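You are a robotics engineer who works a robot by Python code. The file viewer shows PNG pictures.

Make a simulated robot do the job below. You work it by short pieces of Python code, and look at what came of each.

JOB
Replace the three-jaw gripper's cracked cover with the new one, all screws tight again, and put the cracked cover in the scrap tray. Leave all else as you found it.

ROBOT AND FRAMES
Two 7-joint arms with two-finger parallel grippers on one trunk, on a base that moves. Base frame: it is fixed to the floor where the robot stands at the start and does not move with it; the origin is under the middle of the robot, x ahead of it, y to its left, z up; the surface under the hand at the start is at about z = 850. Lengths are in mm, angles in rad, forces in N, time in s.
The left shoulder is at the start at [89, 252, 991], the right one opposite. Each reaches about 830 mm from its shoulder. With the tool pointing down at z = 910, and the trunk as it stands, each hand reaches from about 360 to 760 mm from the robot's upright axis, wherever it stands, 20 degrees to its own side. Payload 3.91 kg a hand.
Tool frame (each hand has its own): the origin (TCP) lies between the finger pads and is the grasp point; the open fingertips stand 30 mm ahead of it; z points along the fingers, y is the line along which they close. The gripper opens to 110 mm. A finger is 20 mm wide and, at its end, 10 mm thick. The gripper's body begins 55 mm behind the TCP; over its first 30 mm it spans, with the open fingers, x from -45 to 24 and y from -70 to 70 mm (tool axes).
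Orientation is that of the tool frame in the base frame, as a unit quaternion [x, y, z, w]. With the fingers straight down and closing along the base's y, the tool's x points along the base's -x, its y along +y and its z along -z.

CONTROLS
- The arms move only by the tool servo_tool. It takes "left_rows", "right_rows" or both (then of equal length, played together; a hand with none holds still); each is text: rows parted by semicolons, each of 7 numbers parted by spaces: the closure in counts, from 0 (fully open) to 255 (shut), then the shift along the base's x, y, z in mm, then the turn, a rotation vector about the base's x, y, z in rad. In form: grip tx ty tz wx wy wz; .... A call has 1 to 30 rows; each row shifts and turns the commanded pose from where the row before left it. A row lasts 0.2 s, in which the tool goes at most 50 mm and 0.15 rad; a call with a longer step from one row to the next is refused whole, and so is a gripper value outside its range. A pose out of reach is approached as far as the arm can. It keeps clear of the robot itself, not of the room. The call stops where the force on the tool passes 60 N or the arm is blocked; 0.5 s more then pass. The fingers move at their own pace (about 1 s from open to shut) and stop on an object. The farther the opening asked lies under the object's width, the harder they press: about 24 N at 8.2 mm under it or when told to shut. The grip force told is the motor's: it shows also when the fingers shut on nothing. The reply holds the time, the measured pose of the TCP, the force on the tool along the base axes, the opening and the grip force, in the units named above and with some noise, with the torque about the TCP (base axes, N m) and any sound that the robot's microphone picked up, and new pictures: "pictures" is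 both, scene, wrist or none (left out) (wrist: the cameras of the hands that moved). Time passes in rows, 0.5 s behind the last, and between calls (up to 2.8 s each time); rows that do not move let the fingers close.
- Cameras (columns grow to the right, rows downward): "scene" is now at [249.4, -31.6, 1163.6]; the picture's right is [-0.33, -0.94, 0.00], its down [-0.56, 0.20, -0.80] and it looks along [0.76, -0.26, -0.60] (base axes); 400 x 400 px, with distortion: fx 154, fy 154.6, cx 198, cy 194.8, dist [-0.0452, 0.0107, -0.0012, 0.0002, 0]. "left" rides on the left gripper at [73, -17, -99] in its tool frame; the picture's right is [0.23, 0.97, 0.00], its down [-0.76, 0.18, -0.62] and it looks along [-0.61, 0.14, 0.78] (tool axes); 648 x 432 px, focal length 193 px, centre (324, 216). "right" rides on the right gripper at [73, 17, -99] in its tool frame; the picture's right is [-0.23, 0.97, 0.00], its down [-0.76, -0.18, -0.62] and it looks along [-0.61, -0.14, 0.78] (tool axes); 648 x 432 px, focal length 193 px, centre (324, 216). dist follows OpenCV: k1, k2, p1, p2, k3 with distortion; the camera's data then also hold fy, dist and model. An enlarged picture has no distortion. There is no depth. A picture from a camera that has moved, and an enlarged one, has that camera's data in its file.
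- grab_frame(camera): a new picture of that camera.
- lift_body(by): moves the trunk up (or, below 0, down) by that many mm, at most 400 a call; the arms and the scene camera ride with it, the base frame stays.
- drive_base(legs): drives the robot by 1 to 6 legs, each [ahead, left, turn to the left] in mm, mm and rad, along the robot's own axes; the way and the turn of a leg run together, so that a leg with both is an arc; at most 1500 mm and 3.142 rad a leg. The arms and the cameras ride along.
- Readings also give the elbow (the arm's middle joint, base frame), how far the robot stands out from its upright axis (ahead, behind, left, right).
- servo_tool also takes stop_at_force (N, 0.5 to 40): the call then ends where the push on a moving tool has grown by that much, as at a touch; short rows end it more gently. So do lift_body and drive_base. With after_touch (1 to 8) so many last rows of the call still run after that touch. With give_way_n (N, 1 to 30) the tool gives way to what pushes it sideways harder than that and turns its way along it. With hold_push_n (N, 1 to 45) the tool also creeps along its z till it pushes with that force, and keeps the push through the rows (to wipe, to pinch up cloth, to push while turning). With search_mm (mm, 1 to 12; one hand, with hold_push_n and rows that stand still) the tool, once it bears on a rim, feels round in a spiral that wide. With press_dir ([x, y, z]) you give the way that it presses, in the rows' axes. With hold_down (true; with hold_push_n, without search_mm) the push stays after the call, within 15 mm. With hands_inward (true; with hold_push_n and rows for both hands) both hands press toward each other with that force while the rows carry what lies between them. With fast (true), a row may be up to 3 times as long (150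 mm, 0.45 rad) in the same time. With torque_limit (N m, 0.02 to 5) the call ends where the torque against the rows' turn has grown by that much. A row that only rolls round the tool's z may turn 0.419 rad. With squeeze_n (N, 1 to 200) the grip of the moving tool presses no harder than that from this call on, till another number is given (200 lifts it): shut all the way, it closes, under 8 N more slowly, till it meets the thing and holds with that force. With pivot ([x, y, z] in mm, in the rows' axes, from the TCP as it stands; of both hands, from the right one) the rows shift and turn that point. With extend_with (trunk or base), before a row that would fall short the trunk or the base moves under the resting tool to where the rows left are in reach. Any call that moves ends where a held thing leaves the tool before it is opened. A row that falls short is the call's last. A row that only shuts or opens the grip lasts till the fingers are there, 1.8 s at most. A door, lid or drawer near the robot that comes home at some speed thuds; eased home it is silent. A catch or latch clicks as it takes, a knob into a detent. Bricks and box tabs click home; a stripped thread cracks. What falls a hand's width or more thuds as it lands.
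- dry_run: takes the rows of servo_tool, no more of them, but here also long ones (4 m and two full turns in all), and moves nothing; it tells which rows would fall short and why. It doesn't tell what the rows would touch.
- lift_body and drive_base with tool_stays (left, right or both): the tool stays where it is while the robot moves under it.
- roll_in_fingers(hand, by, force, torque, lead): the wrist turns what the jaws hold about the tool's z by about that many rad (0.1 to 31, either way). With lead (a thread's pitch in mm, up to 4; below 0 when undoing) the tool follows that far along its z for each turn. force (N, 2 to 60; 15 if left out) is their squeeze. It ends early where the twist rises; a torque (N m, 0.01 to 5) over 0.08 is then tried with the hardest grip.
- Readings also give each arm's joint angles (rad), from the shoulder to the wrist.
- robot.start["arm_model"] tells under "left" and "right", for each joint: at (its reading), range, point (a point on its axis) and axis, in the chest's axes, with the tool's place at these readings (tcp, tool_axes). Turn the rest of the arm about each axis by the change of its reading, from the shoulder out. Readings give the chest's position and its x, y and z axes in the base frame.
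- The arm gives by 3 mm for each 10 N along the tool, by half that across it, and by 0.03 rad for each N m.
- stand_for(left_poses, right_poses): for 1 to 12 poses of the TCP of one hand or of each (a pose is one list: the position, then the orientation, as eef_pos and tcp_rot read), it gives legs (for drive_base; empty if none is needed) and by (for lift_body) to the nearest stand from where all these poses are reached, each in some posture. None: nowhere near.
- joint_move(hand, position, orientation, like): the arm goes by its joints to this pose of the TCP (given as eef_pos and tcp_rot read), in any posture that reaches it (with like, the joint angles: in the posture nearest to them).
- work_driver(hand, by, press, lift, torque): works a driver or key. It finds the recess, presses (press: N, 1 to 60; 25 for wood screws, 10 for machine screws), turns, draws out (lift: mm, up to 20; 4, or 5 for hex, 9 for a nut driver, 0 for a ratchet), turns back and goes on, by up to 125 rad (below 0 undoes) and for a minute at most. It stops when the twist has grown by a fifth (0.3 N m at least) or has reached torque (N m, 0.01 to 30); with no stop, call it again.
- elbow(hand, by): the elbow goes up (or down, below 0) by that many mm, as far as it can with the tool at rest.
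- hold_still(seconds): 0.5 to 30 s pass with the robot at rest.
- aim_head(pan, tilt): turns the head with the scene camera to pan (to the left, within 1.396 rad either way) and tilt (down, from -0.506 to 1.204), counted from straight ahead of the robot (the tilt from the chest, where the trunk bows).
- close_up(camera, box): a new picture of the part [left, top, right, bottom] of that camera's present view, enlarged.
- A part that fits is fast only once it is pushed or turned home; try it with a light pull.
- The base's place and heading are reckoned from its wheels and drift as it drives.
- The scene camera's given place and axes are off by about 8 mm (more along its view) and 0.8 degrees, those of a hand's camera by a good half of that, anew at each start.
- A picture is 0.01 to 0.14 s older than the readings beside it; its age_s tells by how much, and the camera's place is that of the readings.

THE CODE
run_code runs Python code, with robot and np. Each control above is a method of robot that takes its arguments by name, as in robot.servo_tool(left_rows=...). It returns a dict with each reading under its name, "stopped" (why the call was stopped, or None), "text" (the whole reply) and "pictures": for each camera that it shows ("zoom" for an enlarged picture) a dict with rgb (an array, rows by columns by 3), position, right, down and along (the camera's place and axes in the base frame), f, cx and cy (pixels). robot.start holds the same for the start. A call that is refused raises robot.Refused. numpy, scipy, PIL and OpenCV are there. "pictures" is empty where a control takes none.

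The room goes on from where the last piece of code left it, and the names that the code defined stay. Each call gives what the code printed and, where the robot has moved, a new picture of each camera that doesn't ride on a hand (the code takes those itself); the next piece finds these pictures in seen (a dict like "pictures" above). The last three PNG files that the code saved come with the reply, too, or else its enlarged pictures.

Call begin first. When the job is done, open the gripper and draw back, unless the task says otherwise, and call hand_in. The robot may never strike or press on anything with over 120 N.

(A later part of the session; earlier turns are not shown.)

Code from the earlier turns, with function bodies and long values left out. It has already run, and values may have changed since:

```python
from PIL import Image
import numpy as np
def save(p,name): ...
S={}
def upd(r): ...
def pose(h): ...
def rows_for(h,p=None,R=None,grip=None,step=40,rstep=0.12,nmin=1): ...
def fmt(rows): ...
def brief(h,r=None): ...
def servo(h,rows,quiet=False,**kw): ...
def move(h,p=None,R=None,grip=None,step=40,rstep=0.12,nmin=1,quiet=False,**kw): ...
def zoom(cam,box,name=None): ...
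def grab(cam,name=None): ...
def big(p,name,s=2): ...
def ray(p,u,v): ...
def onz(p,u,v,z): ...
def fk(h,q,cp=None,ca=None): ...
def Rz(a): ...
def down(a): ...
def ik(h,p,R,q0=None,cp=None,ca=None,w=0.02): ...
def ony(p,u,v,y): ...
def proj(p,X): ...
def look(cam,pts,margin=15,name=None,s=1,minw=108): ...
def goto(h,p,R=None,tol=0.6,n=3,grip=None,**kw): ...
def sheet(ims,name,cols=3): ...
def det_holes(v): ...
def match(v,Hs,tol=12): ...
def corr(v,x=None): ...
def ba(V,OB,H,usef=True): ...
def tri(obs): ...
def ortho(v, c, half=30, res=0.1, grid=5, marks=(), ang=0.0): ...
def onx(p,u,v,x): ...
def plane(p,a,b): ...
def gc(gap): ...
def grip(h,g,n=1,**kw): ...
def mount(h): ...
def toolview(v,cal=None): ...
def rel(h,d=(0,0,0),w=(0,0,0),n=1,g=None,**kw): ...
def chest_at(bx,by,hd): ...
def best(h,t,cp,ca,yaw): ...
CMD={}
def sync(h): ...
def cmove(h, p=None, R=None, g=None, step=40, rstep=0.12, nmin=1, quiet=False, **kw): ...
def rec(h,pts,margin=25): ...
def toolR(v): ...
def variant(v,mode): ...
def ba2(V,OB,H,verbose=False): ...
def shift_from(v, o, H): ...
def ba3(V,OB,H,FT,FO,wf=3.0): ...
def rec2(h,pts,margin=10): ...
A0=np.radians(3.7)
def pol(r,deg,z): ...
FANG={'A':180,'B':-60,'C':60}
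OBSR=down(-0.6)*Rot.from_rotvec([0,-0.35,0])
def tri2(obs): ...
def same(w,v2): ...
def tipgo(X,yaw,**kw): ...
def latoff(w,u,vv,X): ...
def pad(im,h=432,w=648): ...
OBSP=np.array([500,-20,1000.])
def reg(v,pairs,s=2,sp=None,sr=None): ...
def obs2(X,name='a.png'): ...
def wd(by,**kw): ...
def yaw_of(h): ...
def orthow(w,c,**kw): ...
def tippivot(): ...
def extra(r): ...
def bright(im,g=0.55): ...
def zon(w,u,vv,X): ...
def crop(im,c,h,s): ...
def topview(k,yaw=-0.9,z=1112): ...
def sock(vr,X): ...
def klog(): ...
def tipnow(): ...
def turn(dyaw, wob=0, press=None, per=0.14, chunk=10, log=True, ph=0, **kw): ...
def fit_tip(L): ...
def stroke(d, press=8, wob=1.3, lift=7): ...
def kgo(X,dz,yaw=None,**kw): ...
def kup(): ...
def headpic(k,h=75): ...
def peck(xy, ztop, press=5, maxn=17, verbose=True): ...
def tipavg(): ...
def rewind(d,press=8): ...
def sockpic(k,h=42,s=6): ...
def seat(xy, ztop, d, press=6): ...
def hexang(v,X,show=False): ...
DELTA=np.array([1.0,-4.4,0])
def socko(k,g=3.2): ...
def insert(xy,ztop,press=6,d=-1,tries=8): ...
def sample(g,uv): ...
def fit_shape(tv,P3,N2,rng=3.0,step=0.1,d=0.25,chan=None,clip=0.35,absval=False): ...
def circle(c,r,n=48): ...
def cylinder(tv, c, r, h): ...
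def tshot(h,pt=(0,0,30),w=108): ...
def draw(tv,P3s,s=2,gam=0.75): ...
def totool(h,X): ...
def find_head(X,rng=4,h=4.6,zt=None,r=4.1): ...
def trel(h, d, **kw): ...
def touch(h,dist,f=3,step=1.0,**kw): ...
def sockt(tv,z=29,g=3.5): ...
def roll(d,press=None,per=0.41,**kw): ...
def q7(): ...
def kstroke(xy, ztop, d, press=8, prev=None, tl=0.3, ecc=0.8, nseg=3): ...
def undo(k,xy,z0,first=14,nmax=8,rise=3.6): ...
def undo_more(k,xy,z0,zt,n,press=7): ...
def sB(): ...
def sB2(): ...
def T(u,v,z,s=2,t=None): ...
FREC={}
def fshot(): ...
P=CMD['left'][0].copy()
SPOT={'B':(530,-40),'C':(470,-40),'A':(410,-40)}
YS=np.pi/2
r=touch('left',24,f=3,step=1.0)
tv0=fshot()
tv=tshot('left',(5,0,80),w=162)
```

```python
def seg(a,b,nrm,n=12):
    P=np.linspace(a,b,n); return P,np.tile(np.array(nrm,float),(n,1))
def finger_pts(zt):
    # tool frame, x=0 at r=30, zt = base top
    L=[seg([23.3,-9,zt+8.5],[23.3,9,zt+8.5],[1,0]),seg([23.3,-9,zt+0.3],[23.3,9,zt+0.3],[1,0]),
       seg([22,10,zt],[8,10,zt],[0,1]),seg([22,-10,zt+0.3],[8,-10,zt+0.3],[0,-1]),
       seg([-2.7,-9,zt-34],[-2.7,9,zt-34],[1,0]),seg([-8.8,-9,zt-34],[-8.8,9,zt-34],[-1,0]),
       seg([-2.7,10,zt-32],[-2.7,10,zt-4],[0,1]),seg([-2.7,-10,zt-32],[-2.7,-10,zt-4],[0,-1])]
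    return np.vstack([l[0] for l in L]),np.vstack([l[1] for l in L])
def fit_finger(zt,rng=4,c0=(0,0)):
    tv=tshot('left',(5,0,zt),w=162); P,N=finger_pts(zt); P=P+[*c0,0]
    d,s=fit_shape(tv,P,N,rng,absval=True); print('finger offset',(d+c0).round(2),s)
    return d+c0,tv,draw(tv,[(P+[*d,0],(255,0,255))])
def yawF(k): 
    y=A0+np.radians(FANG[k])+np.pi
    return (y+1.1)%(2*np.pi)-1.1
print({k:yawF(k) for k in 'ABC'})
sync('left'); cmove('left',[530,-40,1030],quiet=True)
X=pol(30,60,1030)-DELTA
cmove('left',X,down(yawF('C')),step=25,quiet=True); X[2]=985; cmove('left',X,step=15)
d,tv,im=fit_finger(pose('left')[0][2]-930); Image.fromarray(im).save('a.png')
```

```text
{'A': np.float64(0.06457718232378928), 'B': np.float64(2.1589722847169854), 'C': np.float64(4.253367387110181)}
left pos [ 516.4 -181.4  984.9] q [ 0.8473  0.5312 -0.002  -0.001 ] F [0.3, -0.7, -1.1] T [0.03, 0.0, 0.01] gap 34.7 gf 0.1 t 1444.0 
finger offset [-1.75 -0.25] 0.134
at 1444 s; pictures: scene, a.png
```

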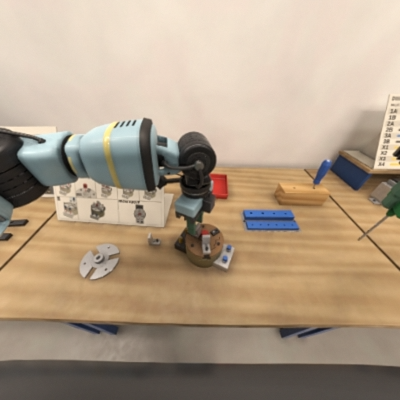

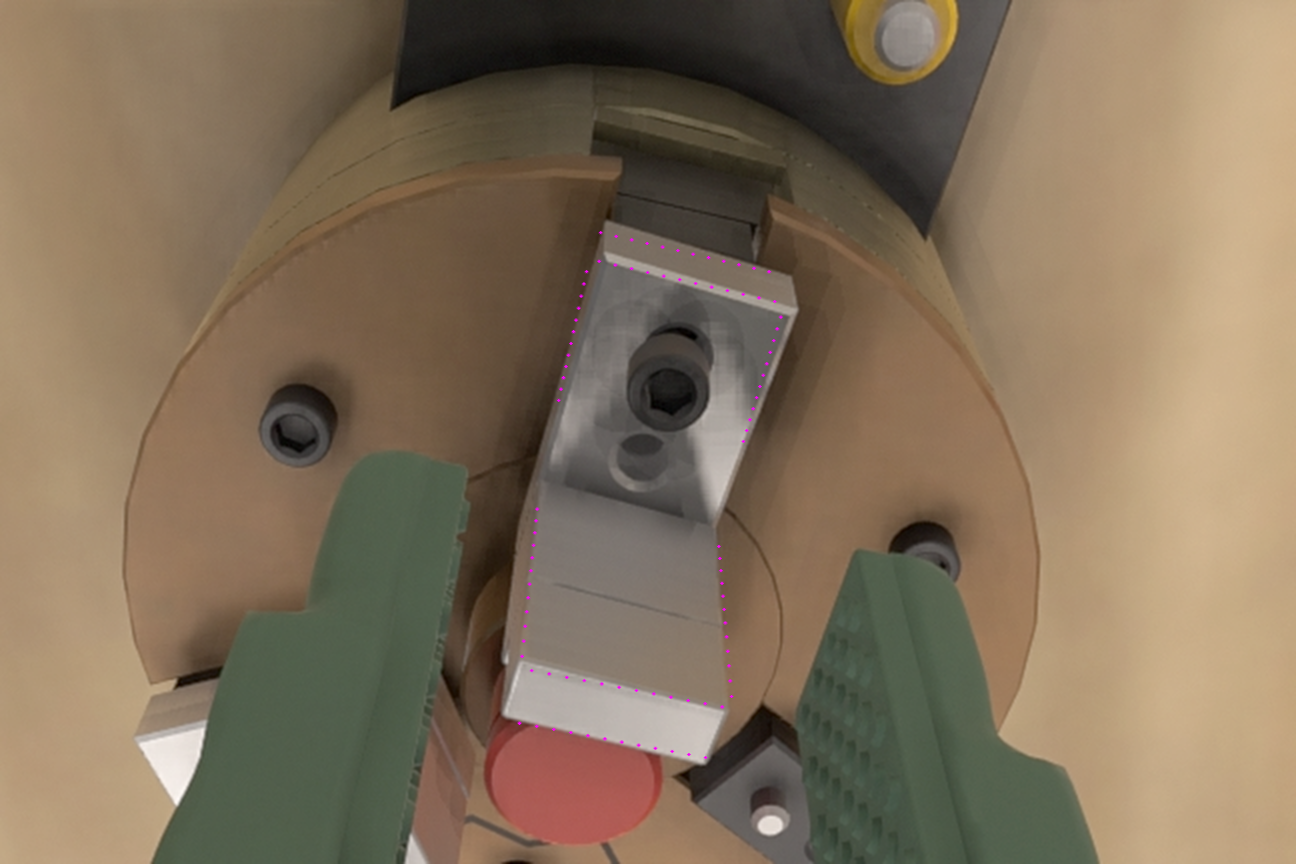

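```python
trel('left',[-1.2,-0.3,0],quiet=True)
r=touch('left',pose('left')[0][2]-958.5,f=3,step=2.0); print(extra(r))
d,tv,im=fit_finger(pose('left')[0][2]-930); Image.fromarray(im).save('a.png')
```

```text
left pos [ 518.7 -181.6  958.8] q [ 0.848  0.53  -0.001  0.   ] F [-0.1, -0.4, -0.2] T [0.0, -0.02, 0.0] gap 34.7 gf 0.0 t 1447.5 
{}
finger offset [-2.2  -1.25] 0.138
at 1448 s; pictures: scene, a.png
```

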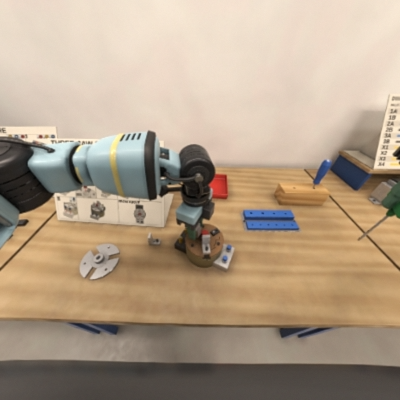

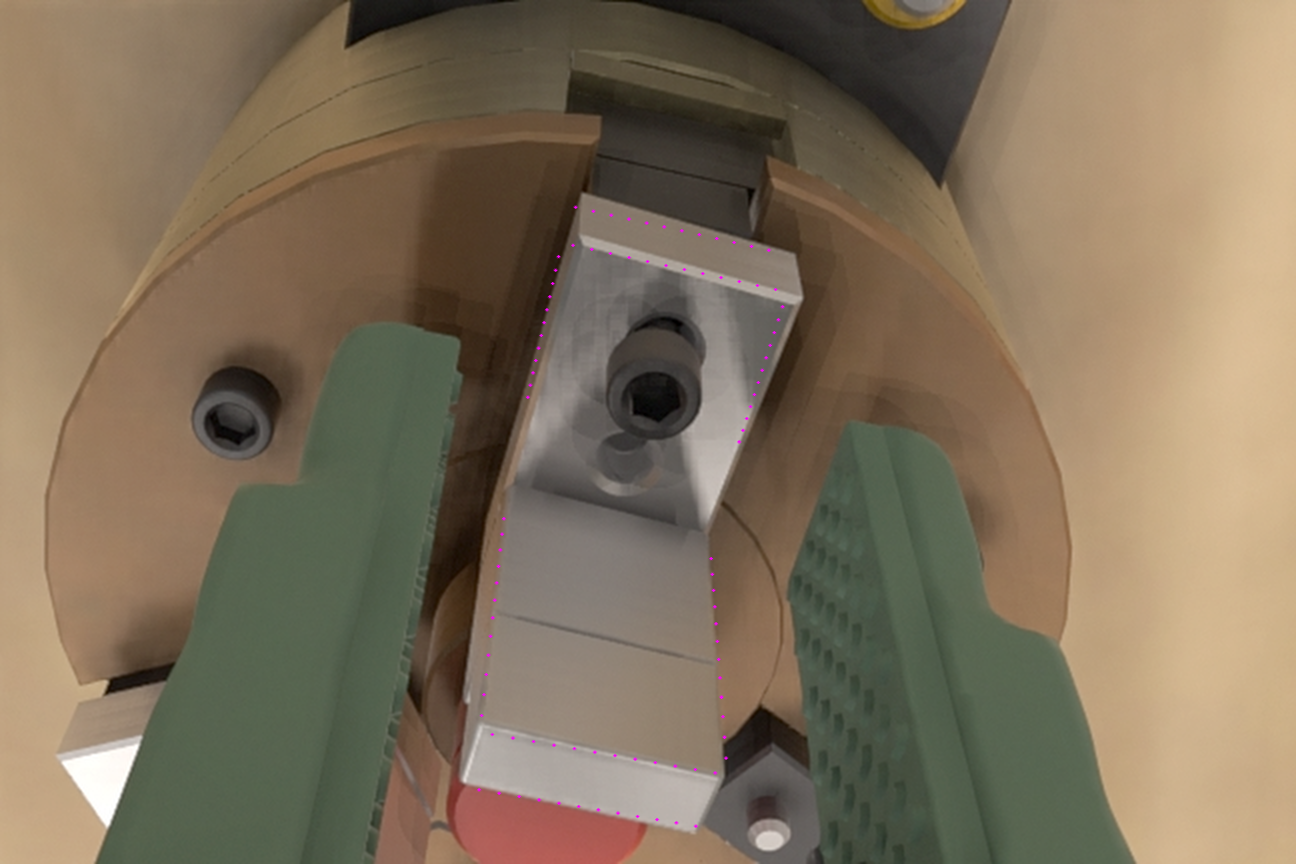

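```python
def take_finger(k,dy):
    if abs(dy)>0.3: trel('left',[0,dy,0],quiet=True)
    grip('left',255,2,squeeze_n=20)
    tv0=fshot(); FREC[k]=dict(pose=pose('left'),tv=tv0); ims=[tv0['rgb']]
    for nm,dz,n in(('up6',6,6),('up12',6,6),('up26',14,7)):
        r=rel('left',[0,0,dz],n=n,stop_at_force=7)
        tv=fshot(); FREC[k][nm]=(pose('left'),tv); ims.append(tv['rgb'])
        if r['stopped']: break
    sheet([bright(i,0.75) for i in ims],'a.png',2); return r
r=take_finger('C',-1.3)
```

```text
left pos [ 516.7 -180.6  958.9] q [ 0.848  0.53  -0.001  0.   ] F [-0.2, 0.6, 0.0] T [0.02, -0.01, 0.01] gap 19.8 gf 18.9 t 1449.2 
left pos [ 517.  -182.1  966.1] q [ 0.848  0.53  -0.001  0.001] F [-0.3, 0.3, -0.2] T [0.0, -0.04, 0.02] gap 19.8 gf 18.6 t 1450.9 
left pos [ 517.  -181.2  971.8] q [ 0.848  0.53  -0.001  0.   ] F [0.4, 0.4, -0.1] T [0.0, 0.04, -0.04] gap 19.8 gf 18.5 t 1452.4 
left pos [ 515.5 -183.   984.8] q [ 0.848  0.53  -0.002  0.   ] F [0.3, -1.4, 0.4] T [-0.02, 0.0, 0.02] gap 19.8 gf 18.7 t 1454.2
at 1454 s; pictures: scene, a.png
```

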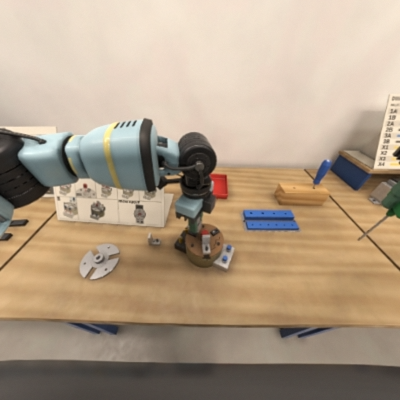

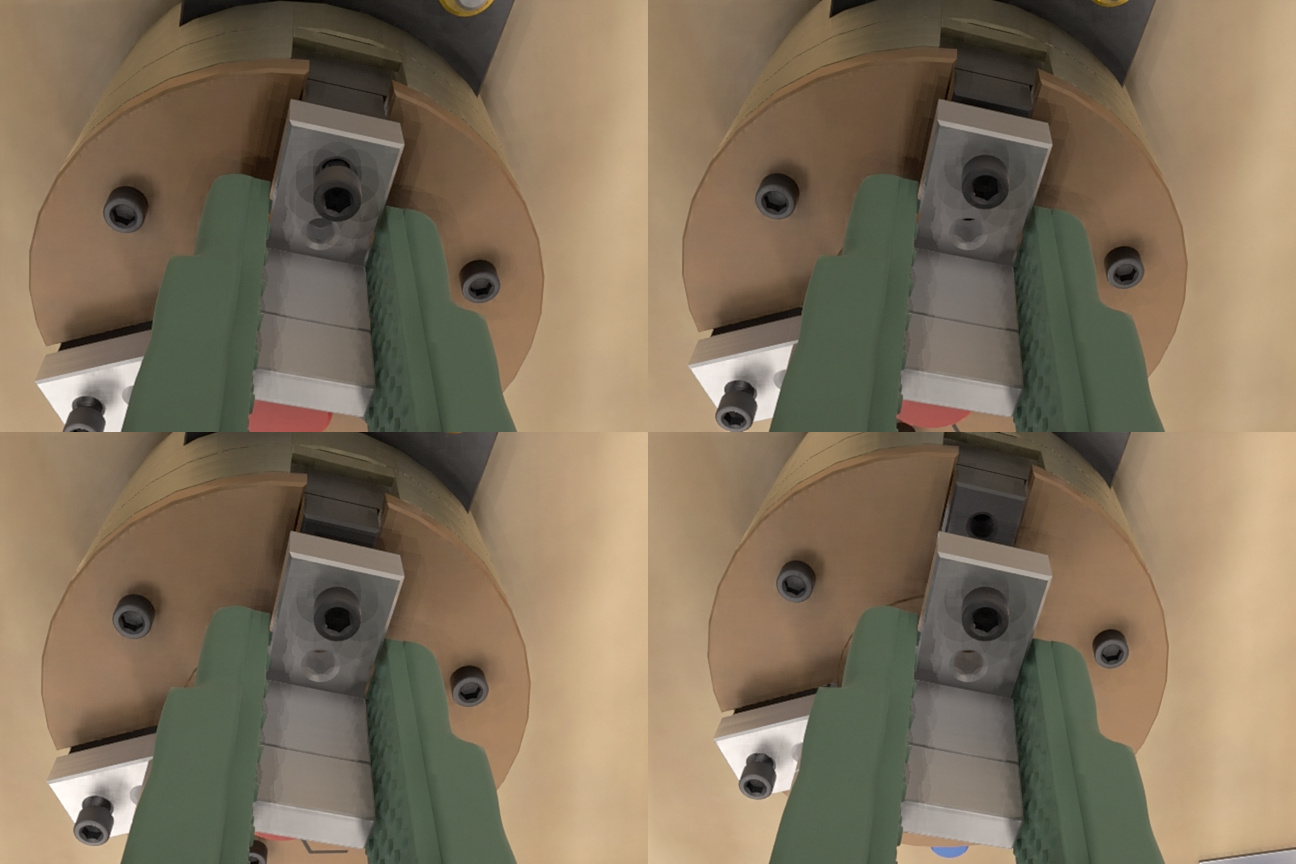

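```python
def park_finger(k):
    sync('left'); P=CMD['left'][0].copy(); P[2]=1030
    cmove('left',P,quiet=True,step=20)
    cmove('left',[*SPOT[k],1030],down(YS),step=25,quiet=True)
    cmove('left',[*SPOT[k],900],step=20,quiet=True)
    r=touch('left',20,f=3,step=1.0)
    rel('left',n=4,hold_push_n=2)
    FREC[k]['table']=pose('left')
    grip('left',gc(34),3,quiet=True)
    tv0=fshot()
    rel('left',[0,0,60],n=6,quiet=True)
    tv=tshot('left',(5,0,80),w=162); sheet([bright(tv0['rgb'],0.75),bright(tv['rgb'],0.75)],'b.png',2)
    sync('left'); P=CMD['left'][0].copy(); P[2]=1030; cmove('left',P,quiet=True)
park_finger('C')
X=pol(30,180,1030)-DELTA
cmove('left',X,down(yawF('A')),step=25,quiet=True); X[2]=985; cmove('left',X,step=15)
d,tv,im=fit_finger(pose('left')[0][2]-930); Image.fromarray(im).save('a.png')
```

```text
left pos [471.2 -38.3 886.4] q [ 0.7081 -0.7061  0.001   0.001 ] F [0.6, 0.3, 0.3] T [0.01, -0.02, -0.03] gap 19.8 gf 18.9 t 1466.0 STOP:stopped in row 17 (left hand): the force on the tool changed by as much as was asked; the commanded pose now lies on the row's line, as far along as the tool got
left pos [471.2 -38.4 886.3] q [ 0.7081 -0.7061  0.001   0.001 ] F [0.5, -0.1, 2.9] T [0.04, 0.02, 0.03] gap 19.8 gf 19.0 t 1467.0 
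left pos [ 475.3 -209.3  982.1] q [-0.034   0.9994  0.     -0.002 ] F [0.2, -0.7, -0.3] T [-0.02, 0.0, -0.01] gap 33.6 gf 0.1 t 1474.8 
finger offset [0.4 1. ] 0.178
at 1475 s; pictures: scene, b.png, a.png
```

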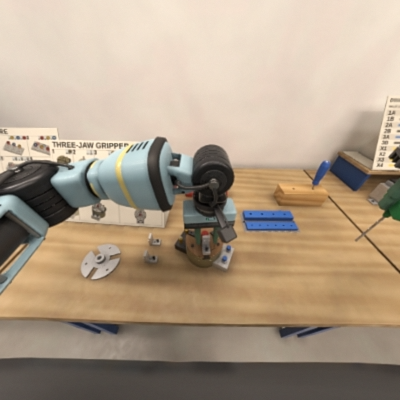

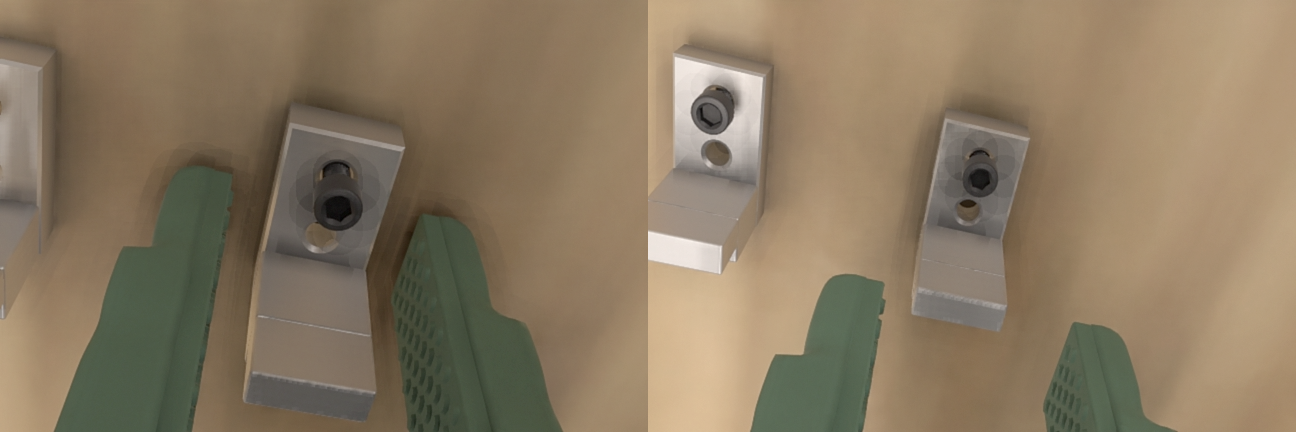

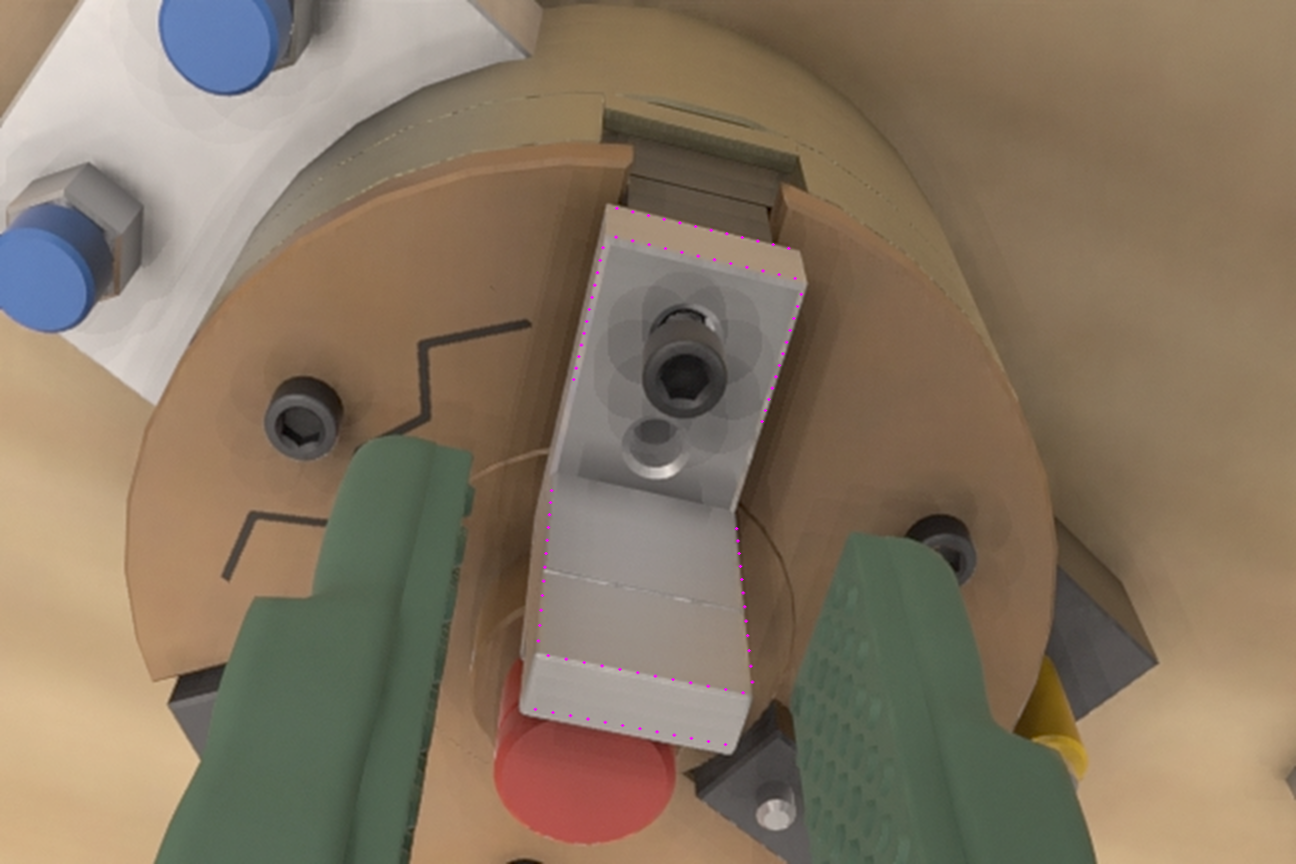

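```python
trel('left',[0.4,0.8,0],quiet=True)
r=touch('left',pose('left')[0][2]-957.5,f=3,step=2.0)
d,tv,im=fit_finger(pose('left')[0][2]-930); Image.fromarray(im).save('b.png')
if abs(d[1])<2.5: r=take_finger('A',d[1])
```

```text
left pos [ 472.7 -209.4  958. ] q [-0.034   0.9994  0.     -0.002 ] F [0.7, -0.2, 1.0] T [0.01, -0.02, -0.05] gap 33.6 gf 0.2 t 1478.0 
finger offset [-0.15 -0.15] 0.181
left pos [ 472.8 -209.4  957.9] q [-0.034   0.9994  0.     -0.001 ] F [-0.1, 0.3, -0.2] T [-0.07, 0.02, -0.05] gap 19.8 gf 18.4 t 1479.2 
left pos [ 474.  -209.6  964.8] q [-0.034   0.9994  0.     -0.002 ] F [0.1, -0.6, -0.2] T [-0.02, 0.02, 0.04] gap 19.8 gf 19.2 t 1480.6 
left pos [ 474.1 -210.2  970.7] q [-0.034   0.9994  0.     -0.001 ] F [0.5, -0.4, -0.7] T [0.03, 0.0, -0.03] gap 19.8 gf 18.7 t 1482.2 
left pos [ 474.6 -208.7  984.4] q [-0.034   0.9994  0.     -0.002 ] F [0.1, 1.0, -0.7] T [0.03, 0.03, -0.02] gap 19.8 gf 18.9 t 1483.9
at 1484 s; pictures: scene, b.png, a.png
```

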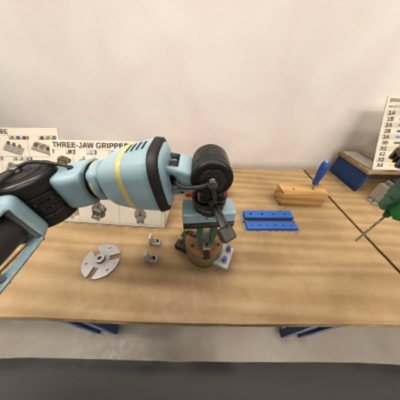

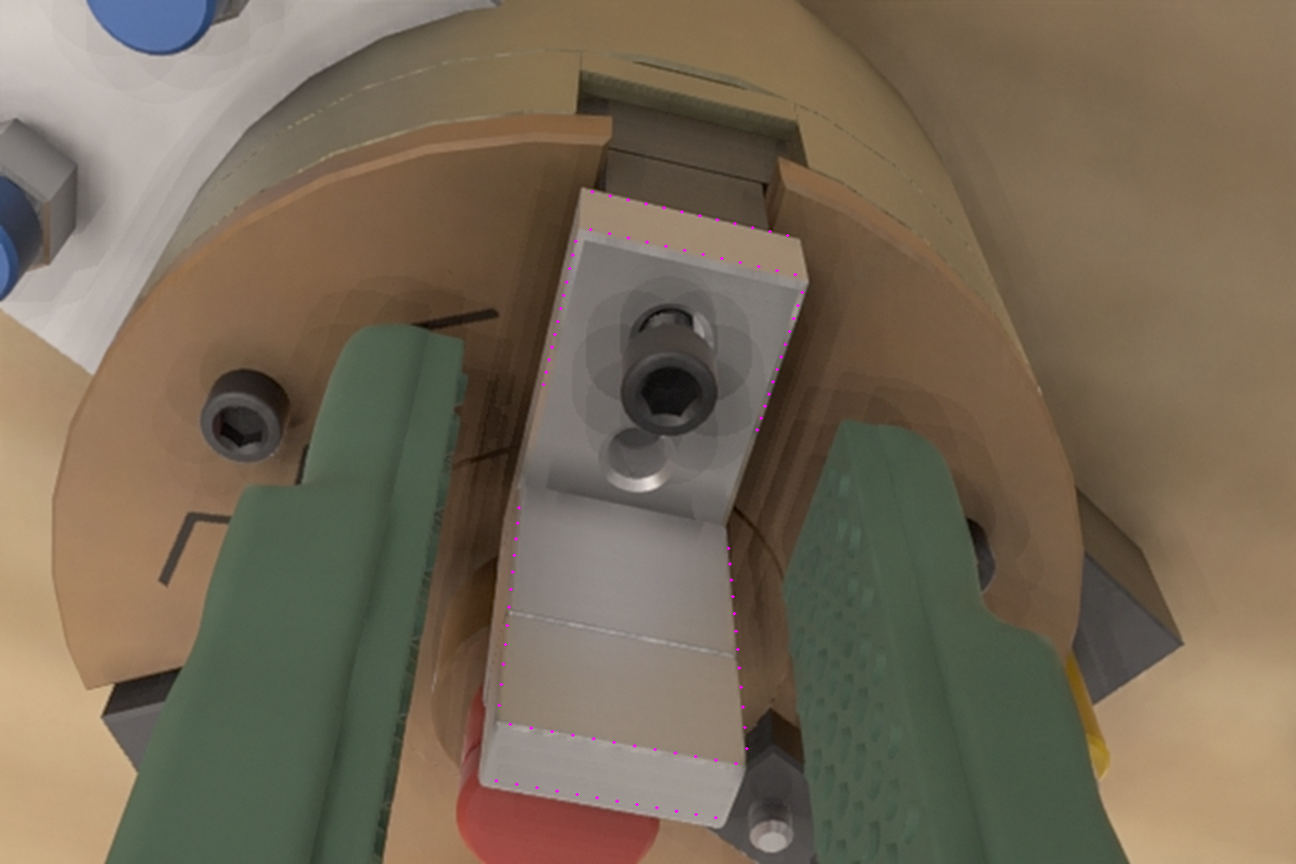

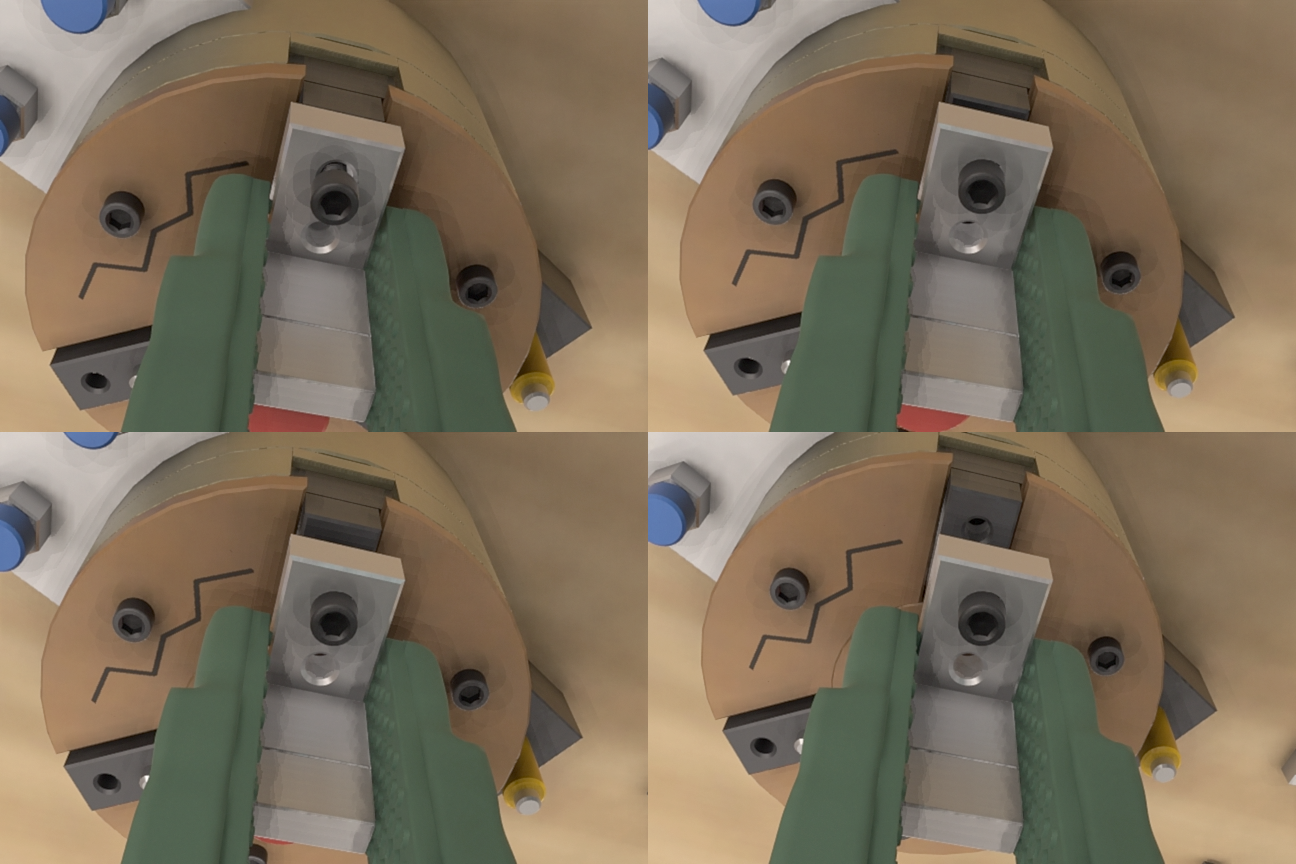

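```python
park_finger('A')
X=pol(0,0,1030)-DELTA
cmove('left',X,down(A0+np.pi/2+np.pi/6),step=25,quiet=True); X[2]=1000; cmove('left',X,step=15)
tv=tshot('left',(0,0,70),w=162); big(tv,'a.png',2)
z=look('scene',np.array([pol(60,0,850),pol(60,90,850),pol(60,180,850),pol(60,270,850),pol(0,0,970)]),6,'c.png',2)
```

```text
left pos [407.5 -40.5 884.7] q [ 0.7081 -0.7061  0.      0.002 ] F [-0.2, -0.6, 0.1] T [-0.01, 0.0, -0.03] gap 19.8 gf 18.9 t 1493.8 STOP:stopped in row 17 (left hand): the force on the tool changed by as much as was asked; the commanded pose now lies on the row's line, as far along as the tool got
left pos [407.5 -40.5 884.7] q [ 0.7081 -0.7061  0.001   0.001 ] F [-0.6, 0.6, 2.5] T [-0.01, -0.03, 0.02] gap 19.8 gf 18.5 t 1494.7 
left pos [ 507.8 -209.  1000.8] q [ 0.8821 -0.4711 -0.002  -0.002 ] F [-0.4, -0.2, 0.9] T [-0.01, 0.02, 0.0] gap 33.9 gf 0.2 t 1501.4
at 1501 s; pictures: scene, b.png, a.png, c.png
```

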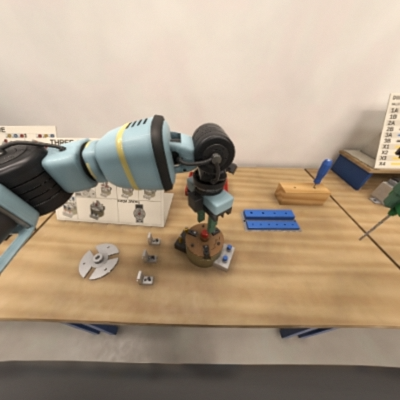

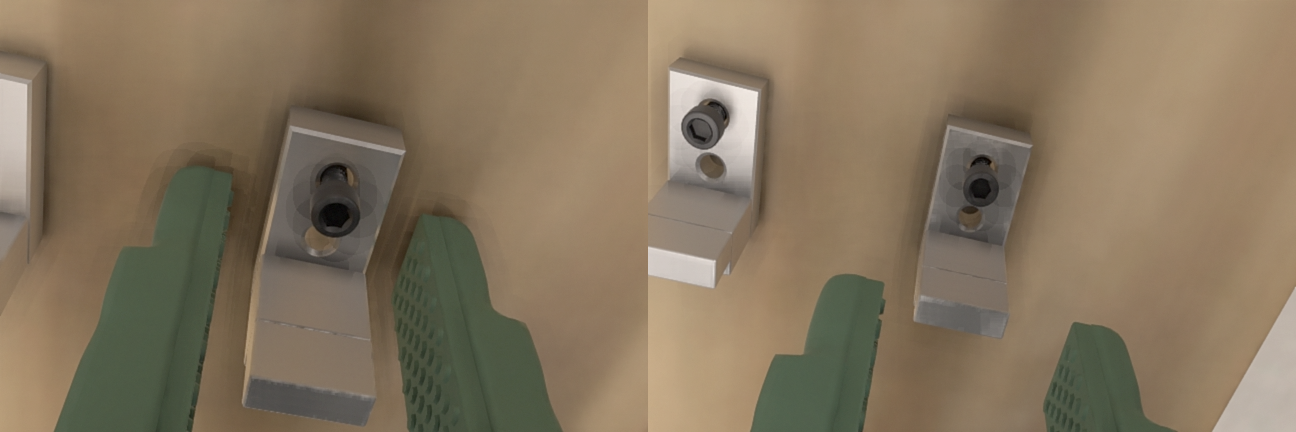

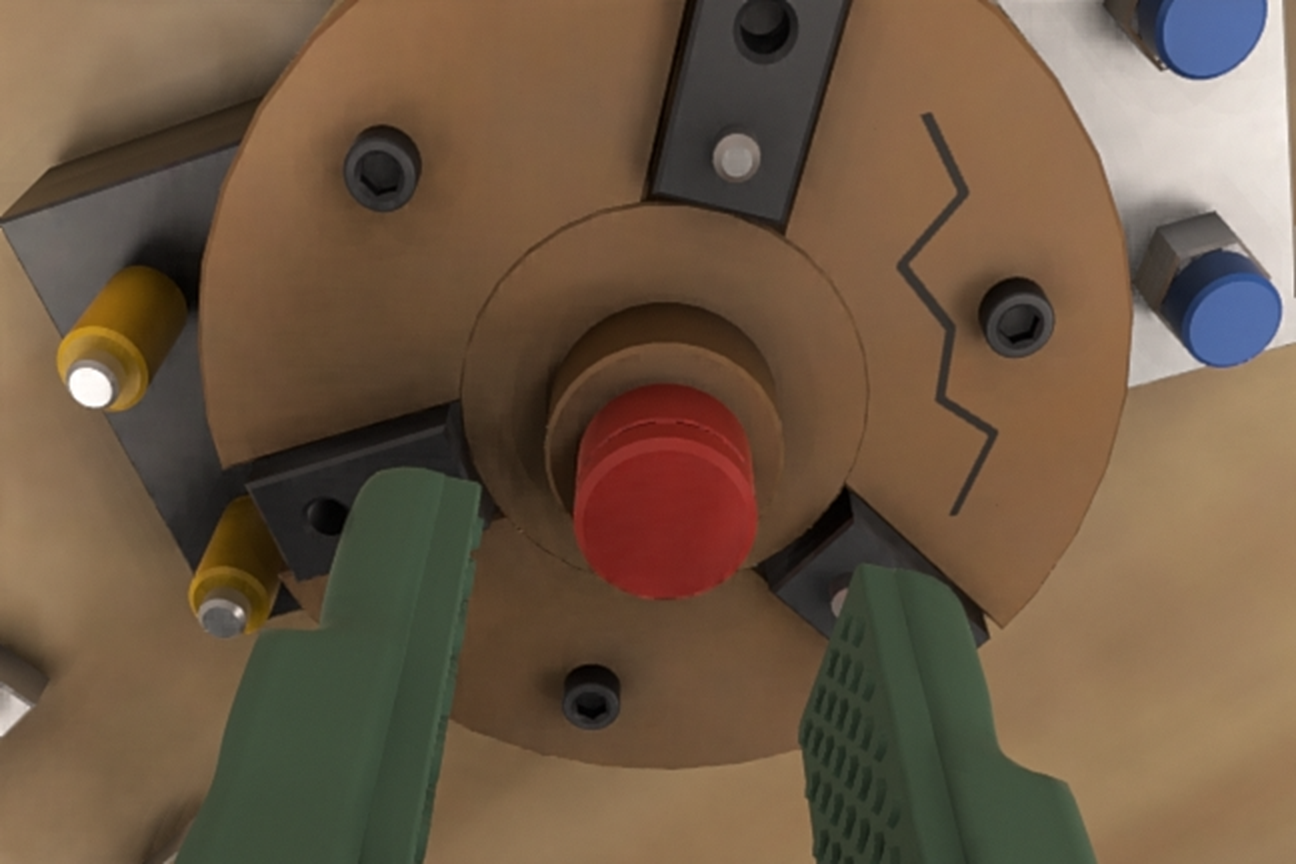

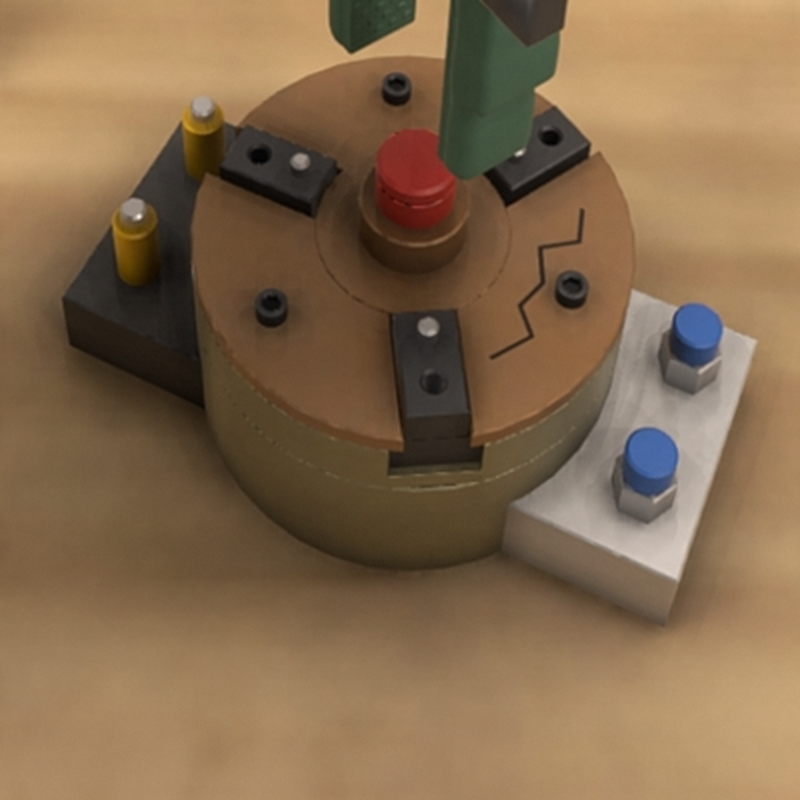

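```python
CAPREF=dict(tv=tv,pose=pose('left'),scene=z)
zc=pose('left')[0][2]
for zz in (944.6,):
    pts=[T(u,v,zc-zz) for u,v in[(574,520),(757,520),(665,441),(665,599)]]; print(np.array(pts))
# cover screws
print([T(u,v,zc-919.3) for u,v in[(382,176),(1017,324),(591,703)]])
for zz in (924,926,928,930):
    print(zz,[T(u,v,zc-zz) for u,v in[(546,445),(783,445),(665,343)]])
for zz in (914,915,916,917):
    print(zz,[T(u,v,zc-zz) for u,v in[(461,390),(869,390),(665,203),(665,302)]])
for zz in (926,928,930,932):
    print(zz,T(665,384,zc-zz))
print(OBSP,OBSR.as_quat())
sync('left'); cmove('left',[507,-209,1030],quiet=True); cmove('left',OBSP+np.array([0,0,30]),OBSR,step=25,quiet=True); cmove('left',OBSP,OBSR)
v=look('left',np.array([pol(0,0,915),pol(0,0,950)])-DELTA,10,'a.png',2); CAPREF['side']=v
```

```text
[[ -6.01  -7.01  56.2 ]
 [ -1.45  12.61  56.2 ]
 [  5.4    0.53  56.2 ]
 [-13.55   5.12  56.2 ]]
[array([ 17.6 , -34.53,  81.5 ]), array([17.64, 40.59, 81.5 ]), array([-47.15,   2.91,  81.5 ])]
924 [array([ -7.88, -10.82,  76.8 ]), array([-1.39, 17.09, 76.8 ]), array([ 7.82,  0.18, 76.8 ])]
926 [array([ -6.91, -10.9 ,  74.8 ]), array([-0.5 , 16.68, 74.8 ]), array([ 8.61, -0.03, 74.8 ])]
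928 [array([ -5.95, -10.99,  72.8 ]), array([ 0.39, 16.27, 72.8 ]), array([ 9.39, -0.24, 72.8 ])]
930 [array([ -4.98, -11.07,  70.8 ]), array([ 1.28, 15.86, 70.8 ]), array([10.18, -0.46, 70.8 ])]
914 [array([ -7.81, -22.15,  86.8 ]), array([ 3.74, 27.51, 86.8 ]), array([20.25, -2.71, 86.8 ]), array([ 8.88,  0.04, 86.8 ])]
915 [array([ -7.35, -22.12,  85.8 ]), array([ 4.13, 27.26, 85.8 ]), array([20.55, -2.8 , 85.8 ]), array([ 9.24, -0.06, 85.8 ])]
916 [array([ -6.89, -22.1 ,  84.8 ]), array([ 4.52, 27.01, 84.8 ]), array([20.86, -2.88, 84.8 ]), array([ 9.61, -0.16, 84.8 ])]
917 [array([ -6.43, -22.08,  83.8 ]), array([ 4.92, 26.76, 83.8 ]), array([21.16, -2.97, 83.8 ]), array([ 9.97, -0.26, 83.8 ])]
926 [ 3.79  1.14 74.8 ]
928 [ 4.63  0.91 72.8 ]
930 [ 5.47  0.68 70.8 ]
932 [ 6.31  0.46 68.8 ]
[ 500.  -20. 1000.] [ 0.29100659  0.94074519 -0.05145247  0.16633186]
left pos [497.4 -18.2 997.2] q [ 0.292   0.9409 -0.05    0.164 ] F [-0.2, 0.1, 0.3] T [-0.01, -0.03, -0.01] gap 33.9 gf 0.0 t 1508.0
at 1508 s; pictures: scene, a.png
```

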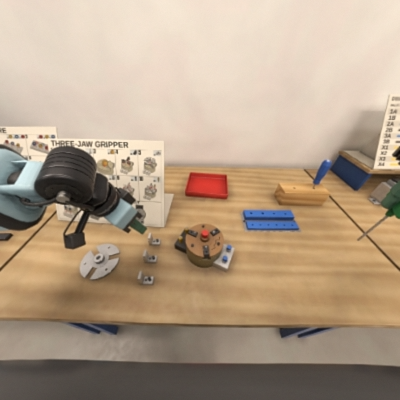

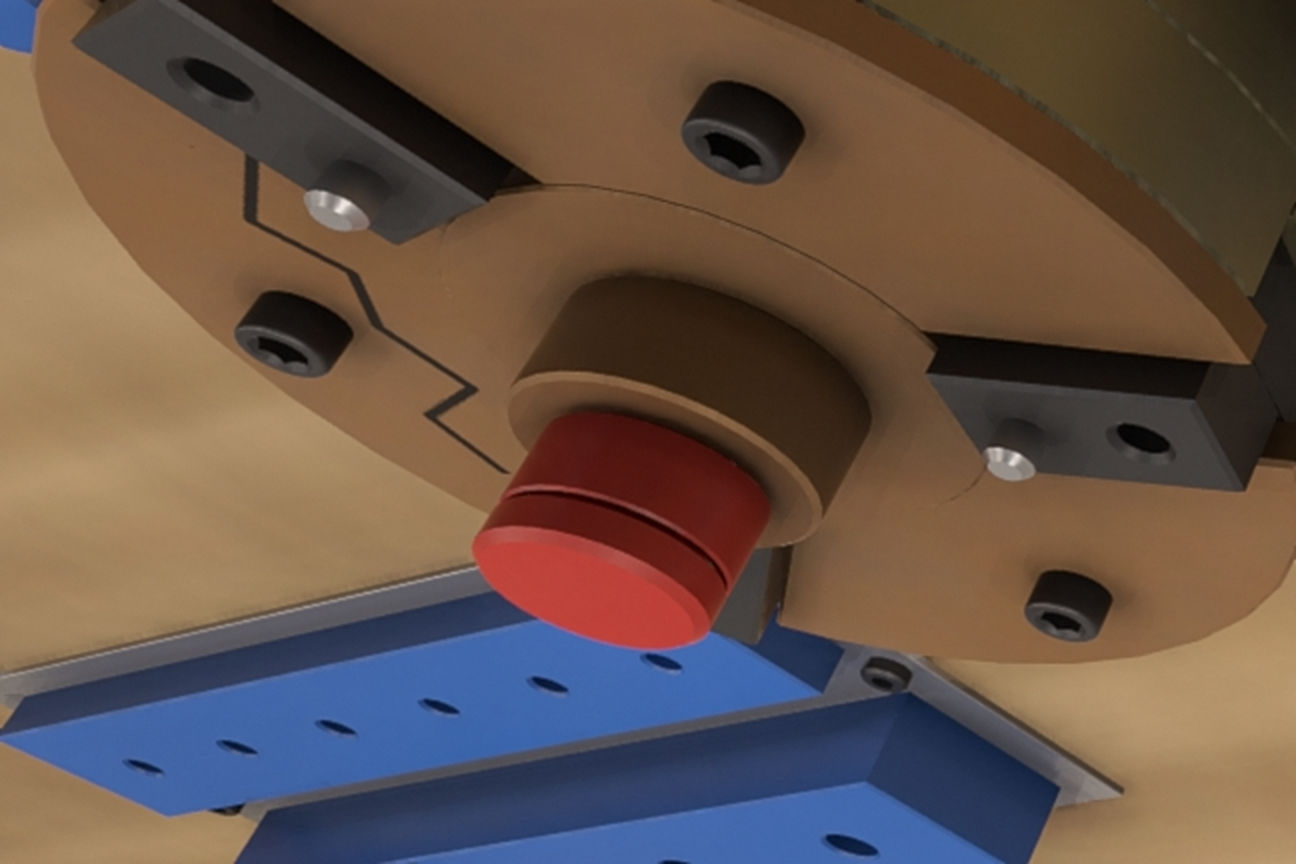

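```python
cmove('left',OBSP+np.array([0,0,30]),OBSR,quiet=True)
YC=A0+np.pi/2+np.pi/6
X=pol(0,0,1030)-DELTA
cmove('left',X,down(YC),step=25,quiet=True); X[2]=985; cmove('left',X,step=15,quiet=True)
red=lambda im: 255*np.clip((im[...,1]+3)/(im[...,0]+3),0,1)
def fit_cap(zt,rng=5,h=14):
    tv=tshot('left',(0,0,zt)); P,N=cylinder(tv,np.array([0,0,zt+0.8]),10,h-0.8)
    d,s=fit_shape(tv,P,N,rng,chan=red); print('cap',d.round(2),s)
    return d,tv,draw(tv,[(P+[*d,0],(0,255,255))],s=1)
d,tv,im1=fit_cap(pose('left')[0][2]-944.6)
trel('left',[d[0],d[1],0],quiet=True)
touch('left',pose('left')[0][2]-966,f=3,step=2.0)
d,tv,im2=fit_cap(pose('left')[0][2]-944.6)
sheet([im1,im2],'a.png',2)
```

```text
cap [1.  0.4] 0.274
left pos [ 502.9 -207.6  966.4] q [ 0.88  -0.475 -0.001  0.   ] F [0.3, 0.8, 0.2] T [0.0, 0.03, -0.01] gap 33.9 gf 0.1 t 1517.7 
cap [0.65 0.1 ] 0.256
at 1518 s; pictures: scene, a.png
```

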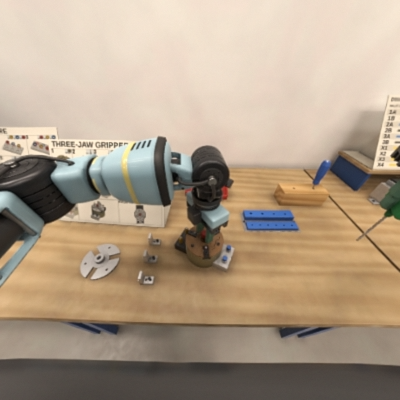

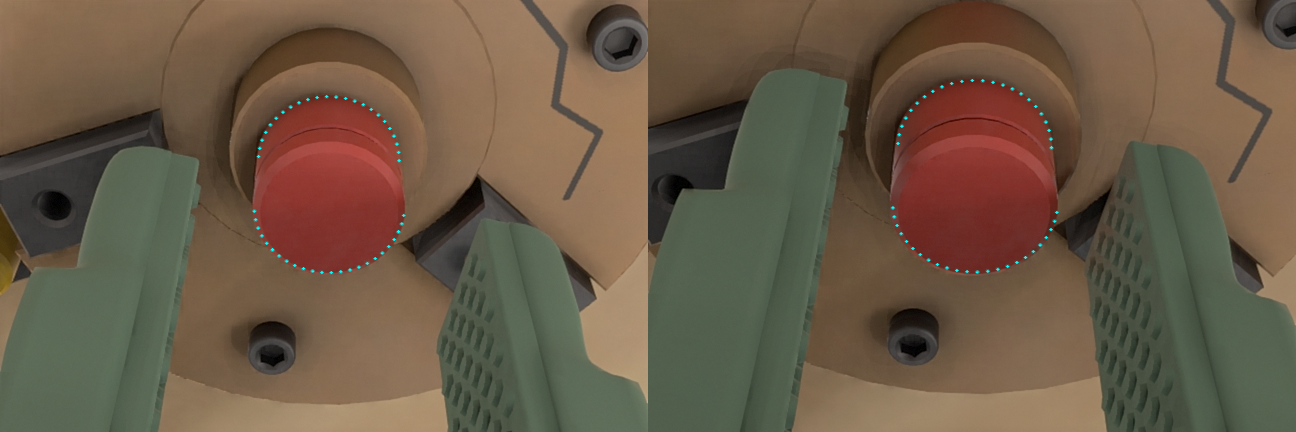

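```python
grip('left',255,2,squeeze_n=24)
tv0=tshot('left',(0,0,25)); CAPREF['grip']=(pose('left'),tv0)
for i in range(8):
    r=rel('left',[0,0,2],n=2,stop_at_force=15); e=extra(r)
    if e: print(e)
    if r['stopped'] or S['left_wrist_force'][2]<-22: break
tv=tshot('left',(0,0,25)); CAPREF['up']=(pose('left'),tv)
sheet([bright(tv0['rgb'],0.75),bright(tv['rgb'],0.75)],'a.png',2)
```

```text
left pos [ 503.1 -207.6  966.4] q [ 0.8825 -0.4703 -0.002   0.    ] F [-0.4, 0.7, -0.7] T [0.0, 0.01, 0.0] gap 19.4 gf 23.3 t 1518.5 
left pos [ 502.8 -207.3  966.9] q [ 0.8827 -0.4699 -0.002   0.    ] F [0.3, -0.7, -3.1] T [-0.01, 0.03, 0.02] gap 19.4 gf 24.2 t 1519.4 
left pos [ 504.1 -206.7  971.4] q [ 0.8827 -0.4699 -0.002   0.    ] F [-0.9, 1.1, 1.3] T [0.02, -0.02, -0.03] gap 19.4 gf 23.9 t 1520.4 
{'heard': 'pop'}
left pos [ 502.6 -206.9  973.1] q [ 0.8825 -0.4703 -0.002  -0.001 ] F [0.3, 0.0, 0.4] T [0.01, 0.0, -0.03] gap 19.4 gf 24.0 t 1521.2 
left pos [ 502.9 -205.9  974.6] q [ 0.8821 -0.4711 -0.001   0.    ] F [-0.8, 0.4, 0.4] T [-0.03, 0.02, -0.01] gap 19.4 gf 23.4 t 1522.0 
left pos [ 503.  -206.9  977.7] q [ 0.8821 -0.4711 -0.001   0.    ] F [-0.9, 1.1, -0.7] T [0.02, -0.01, -0.01] gap 19.4 gf 23.9 t 1522.9 
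left pos [ 502.  -207.   979.3] q [ 0.8821 -0.4711 -0.001   0.    ] F [-0.1, 0.0, -0.9] T [-0.01, -0.03, -0.01] gap 19.4 gf 24.1 t 1523.7 
left pos [ 501.8 -207.6  980.8] q [ 0.8821 -0.4711 -0.002   0.    ] F [0.2, -0.4, -0.9] T [-0.02, 0.02, 0.0] gap 19.4 gf 24.4 t 1524.4 
left pos [ 503.7 -207.2  983.4] q [ 0.8825 -0.4703 -0.003   0.    ] F [0.1, 0.1, -0.5] T [0.0, -0.04, 0.01] gap 19.4 gf 24.2 t 1525.1
at 1525 s; pictures: scene, a.png
```

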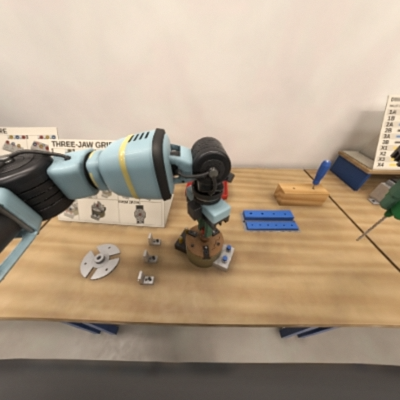

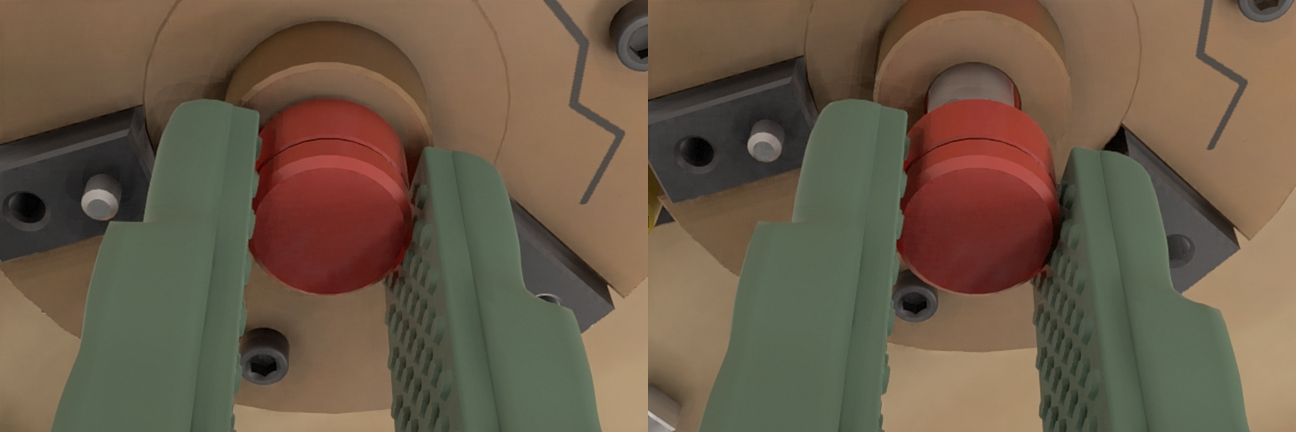

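```python
rel('left',[0,0,12],n=4,quiet=True); CAPREF['up2']=(pose('left'),tshot('left',(0,0,35)))
sync('left'); P=CMD['left'][0].copy(); P[2]=1030; cmove('left',P,quiet=True,step=20)
SPOT['cap']=(390,40)
cmove('left',[*SPOT['cap'],1030],down(YS),step=25,quiet=True)
cmove('left',[*SPOT['cap'],897],step=20,quiet=True)
r=touch('left',18,f=3,step=1.0)
rel('left',n=4,hold_push_n=2); CAPREF['table']=pose('left')
grip('left',gc(34),3,quiet=True)
tv0=tshot('left',(0,0,25))
rel('left',[0,0,50],n=5,quiet=True)
tv=tshot('left',(0,0,75)); sheet([bright(CAPREF['up2'][1]['rgb'],0.75),bright(tv0['rgb'],0.75),bright(tv['rgb'],0.75)],'a.png',3)
sync('left'); P=CMD['left'][0].copy(); P[2]=1030; cmove('left',P,quiet=True)
```

```text
left pos [391.1  38.7 882.9] q [-0.7051  0.7091 -0.002   0.    ] F [-0.2, 0.2, 1.0] T [-0.04, -0.03, 0.0] gap 19.4 gf 24.3 t 1535.5 STOP:stopped in row 17 (left hand): the force on the tool changed by as much as was asked; the commanded pose now lies on the row's line, as far along as the tool got
left pos [391.1  38.7 882.9] q [-0.7051  0.7091 -0.002   0.    ] F [0.3, -0.6, 2.6] T [0.01, 0.02, -0.01] gap 19.4 gf 24.3 t 1536.5
at 1540 s; pictures: scene, a.png
```

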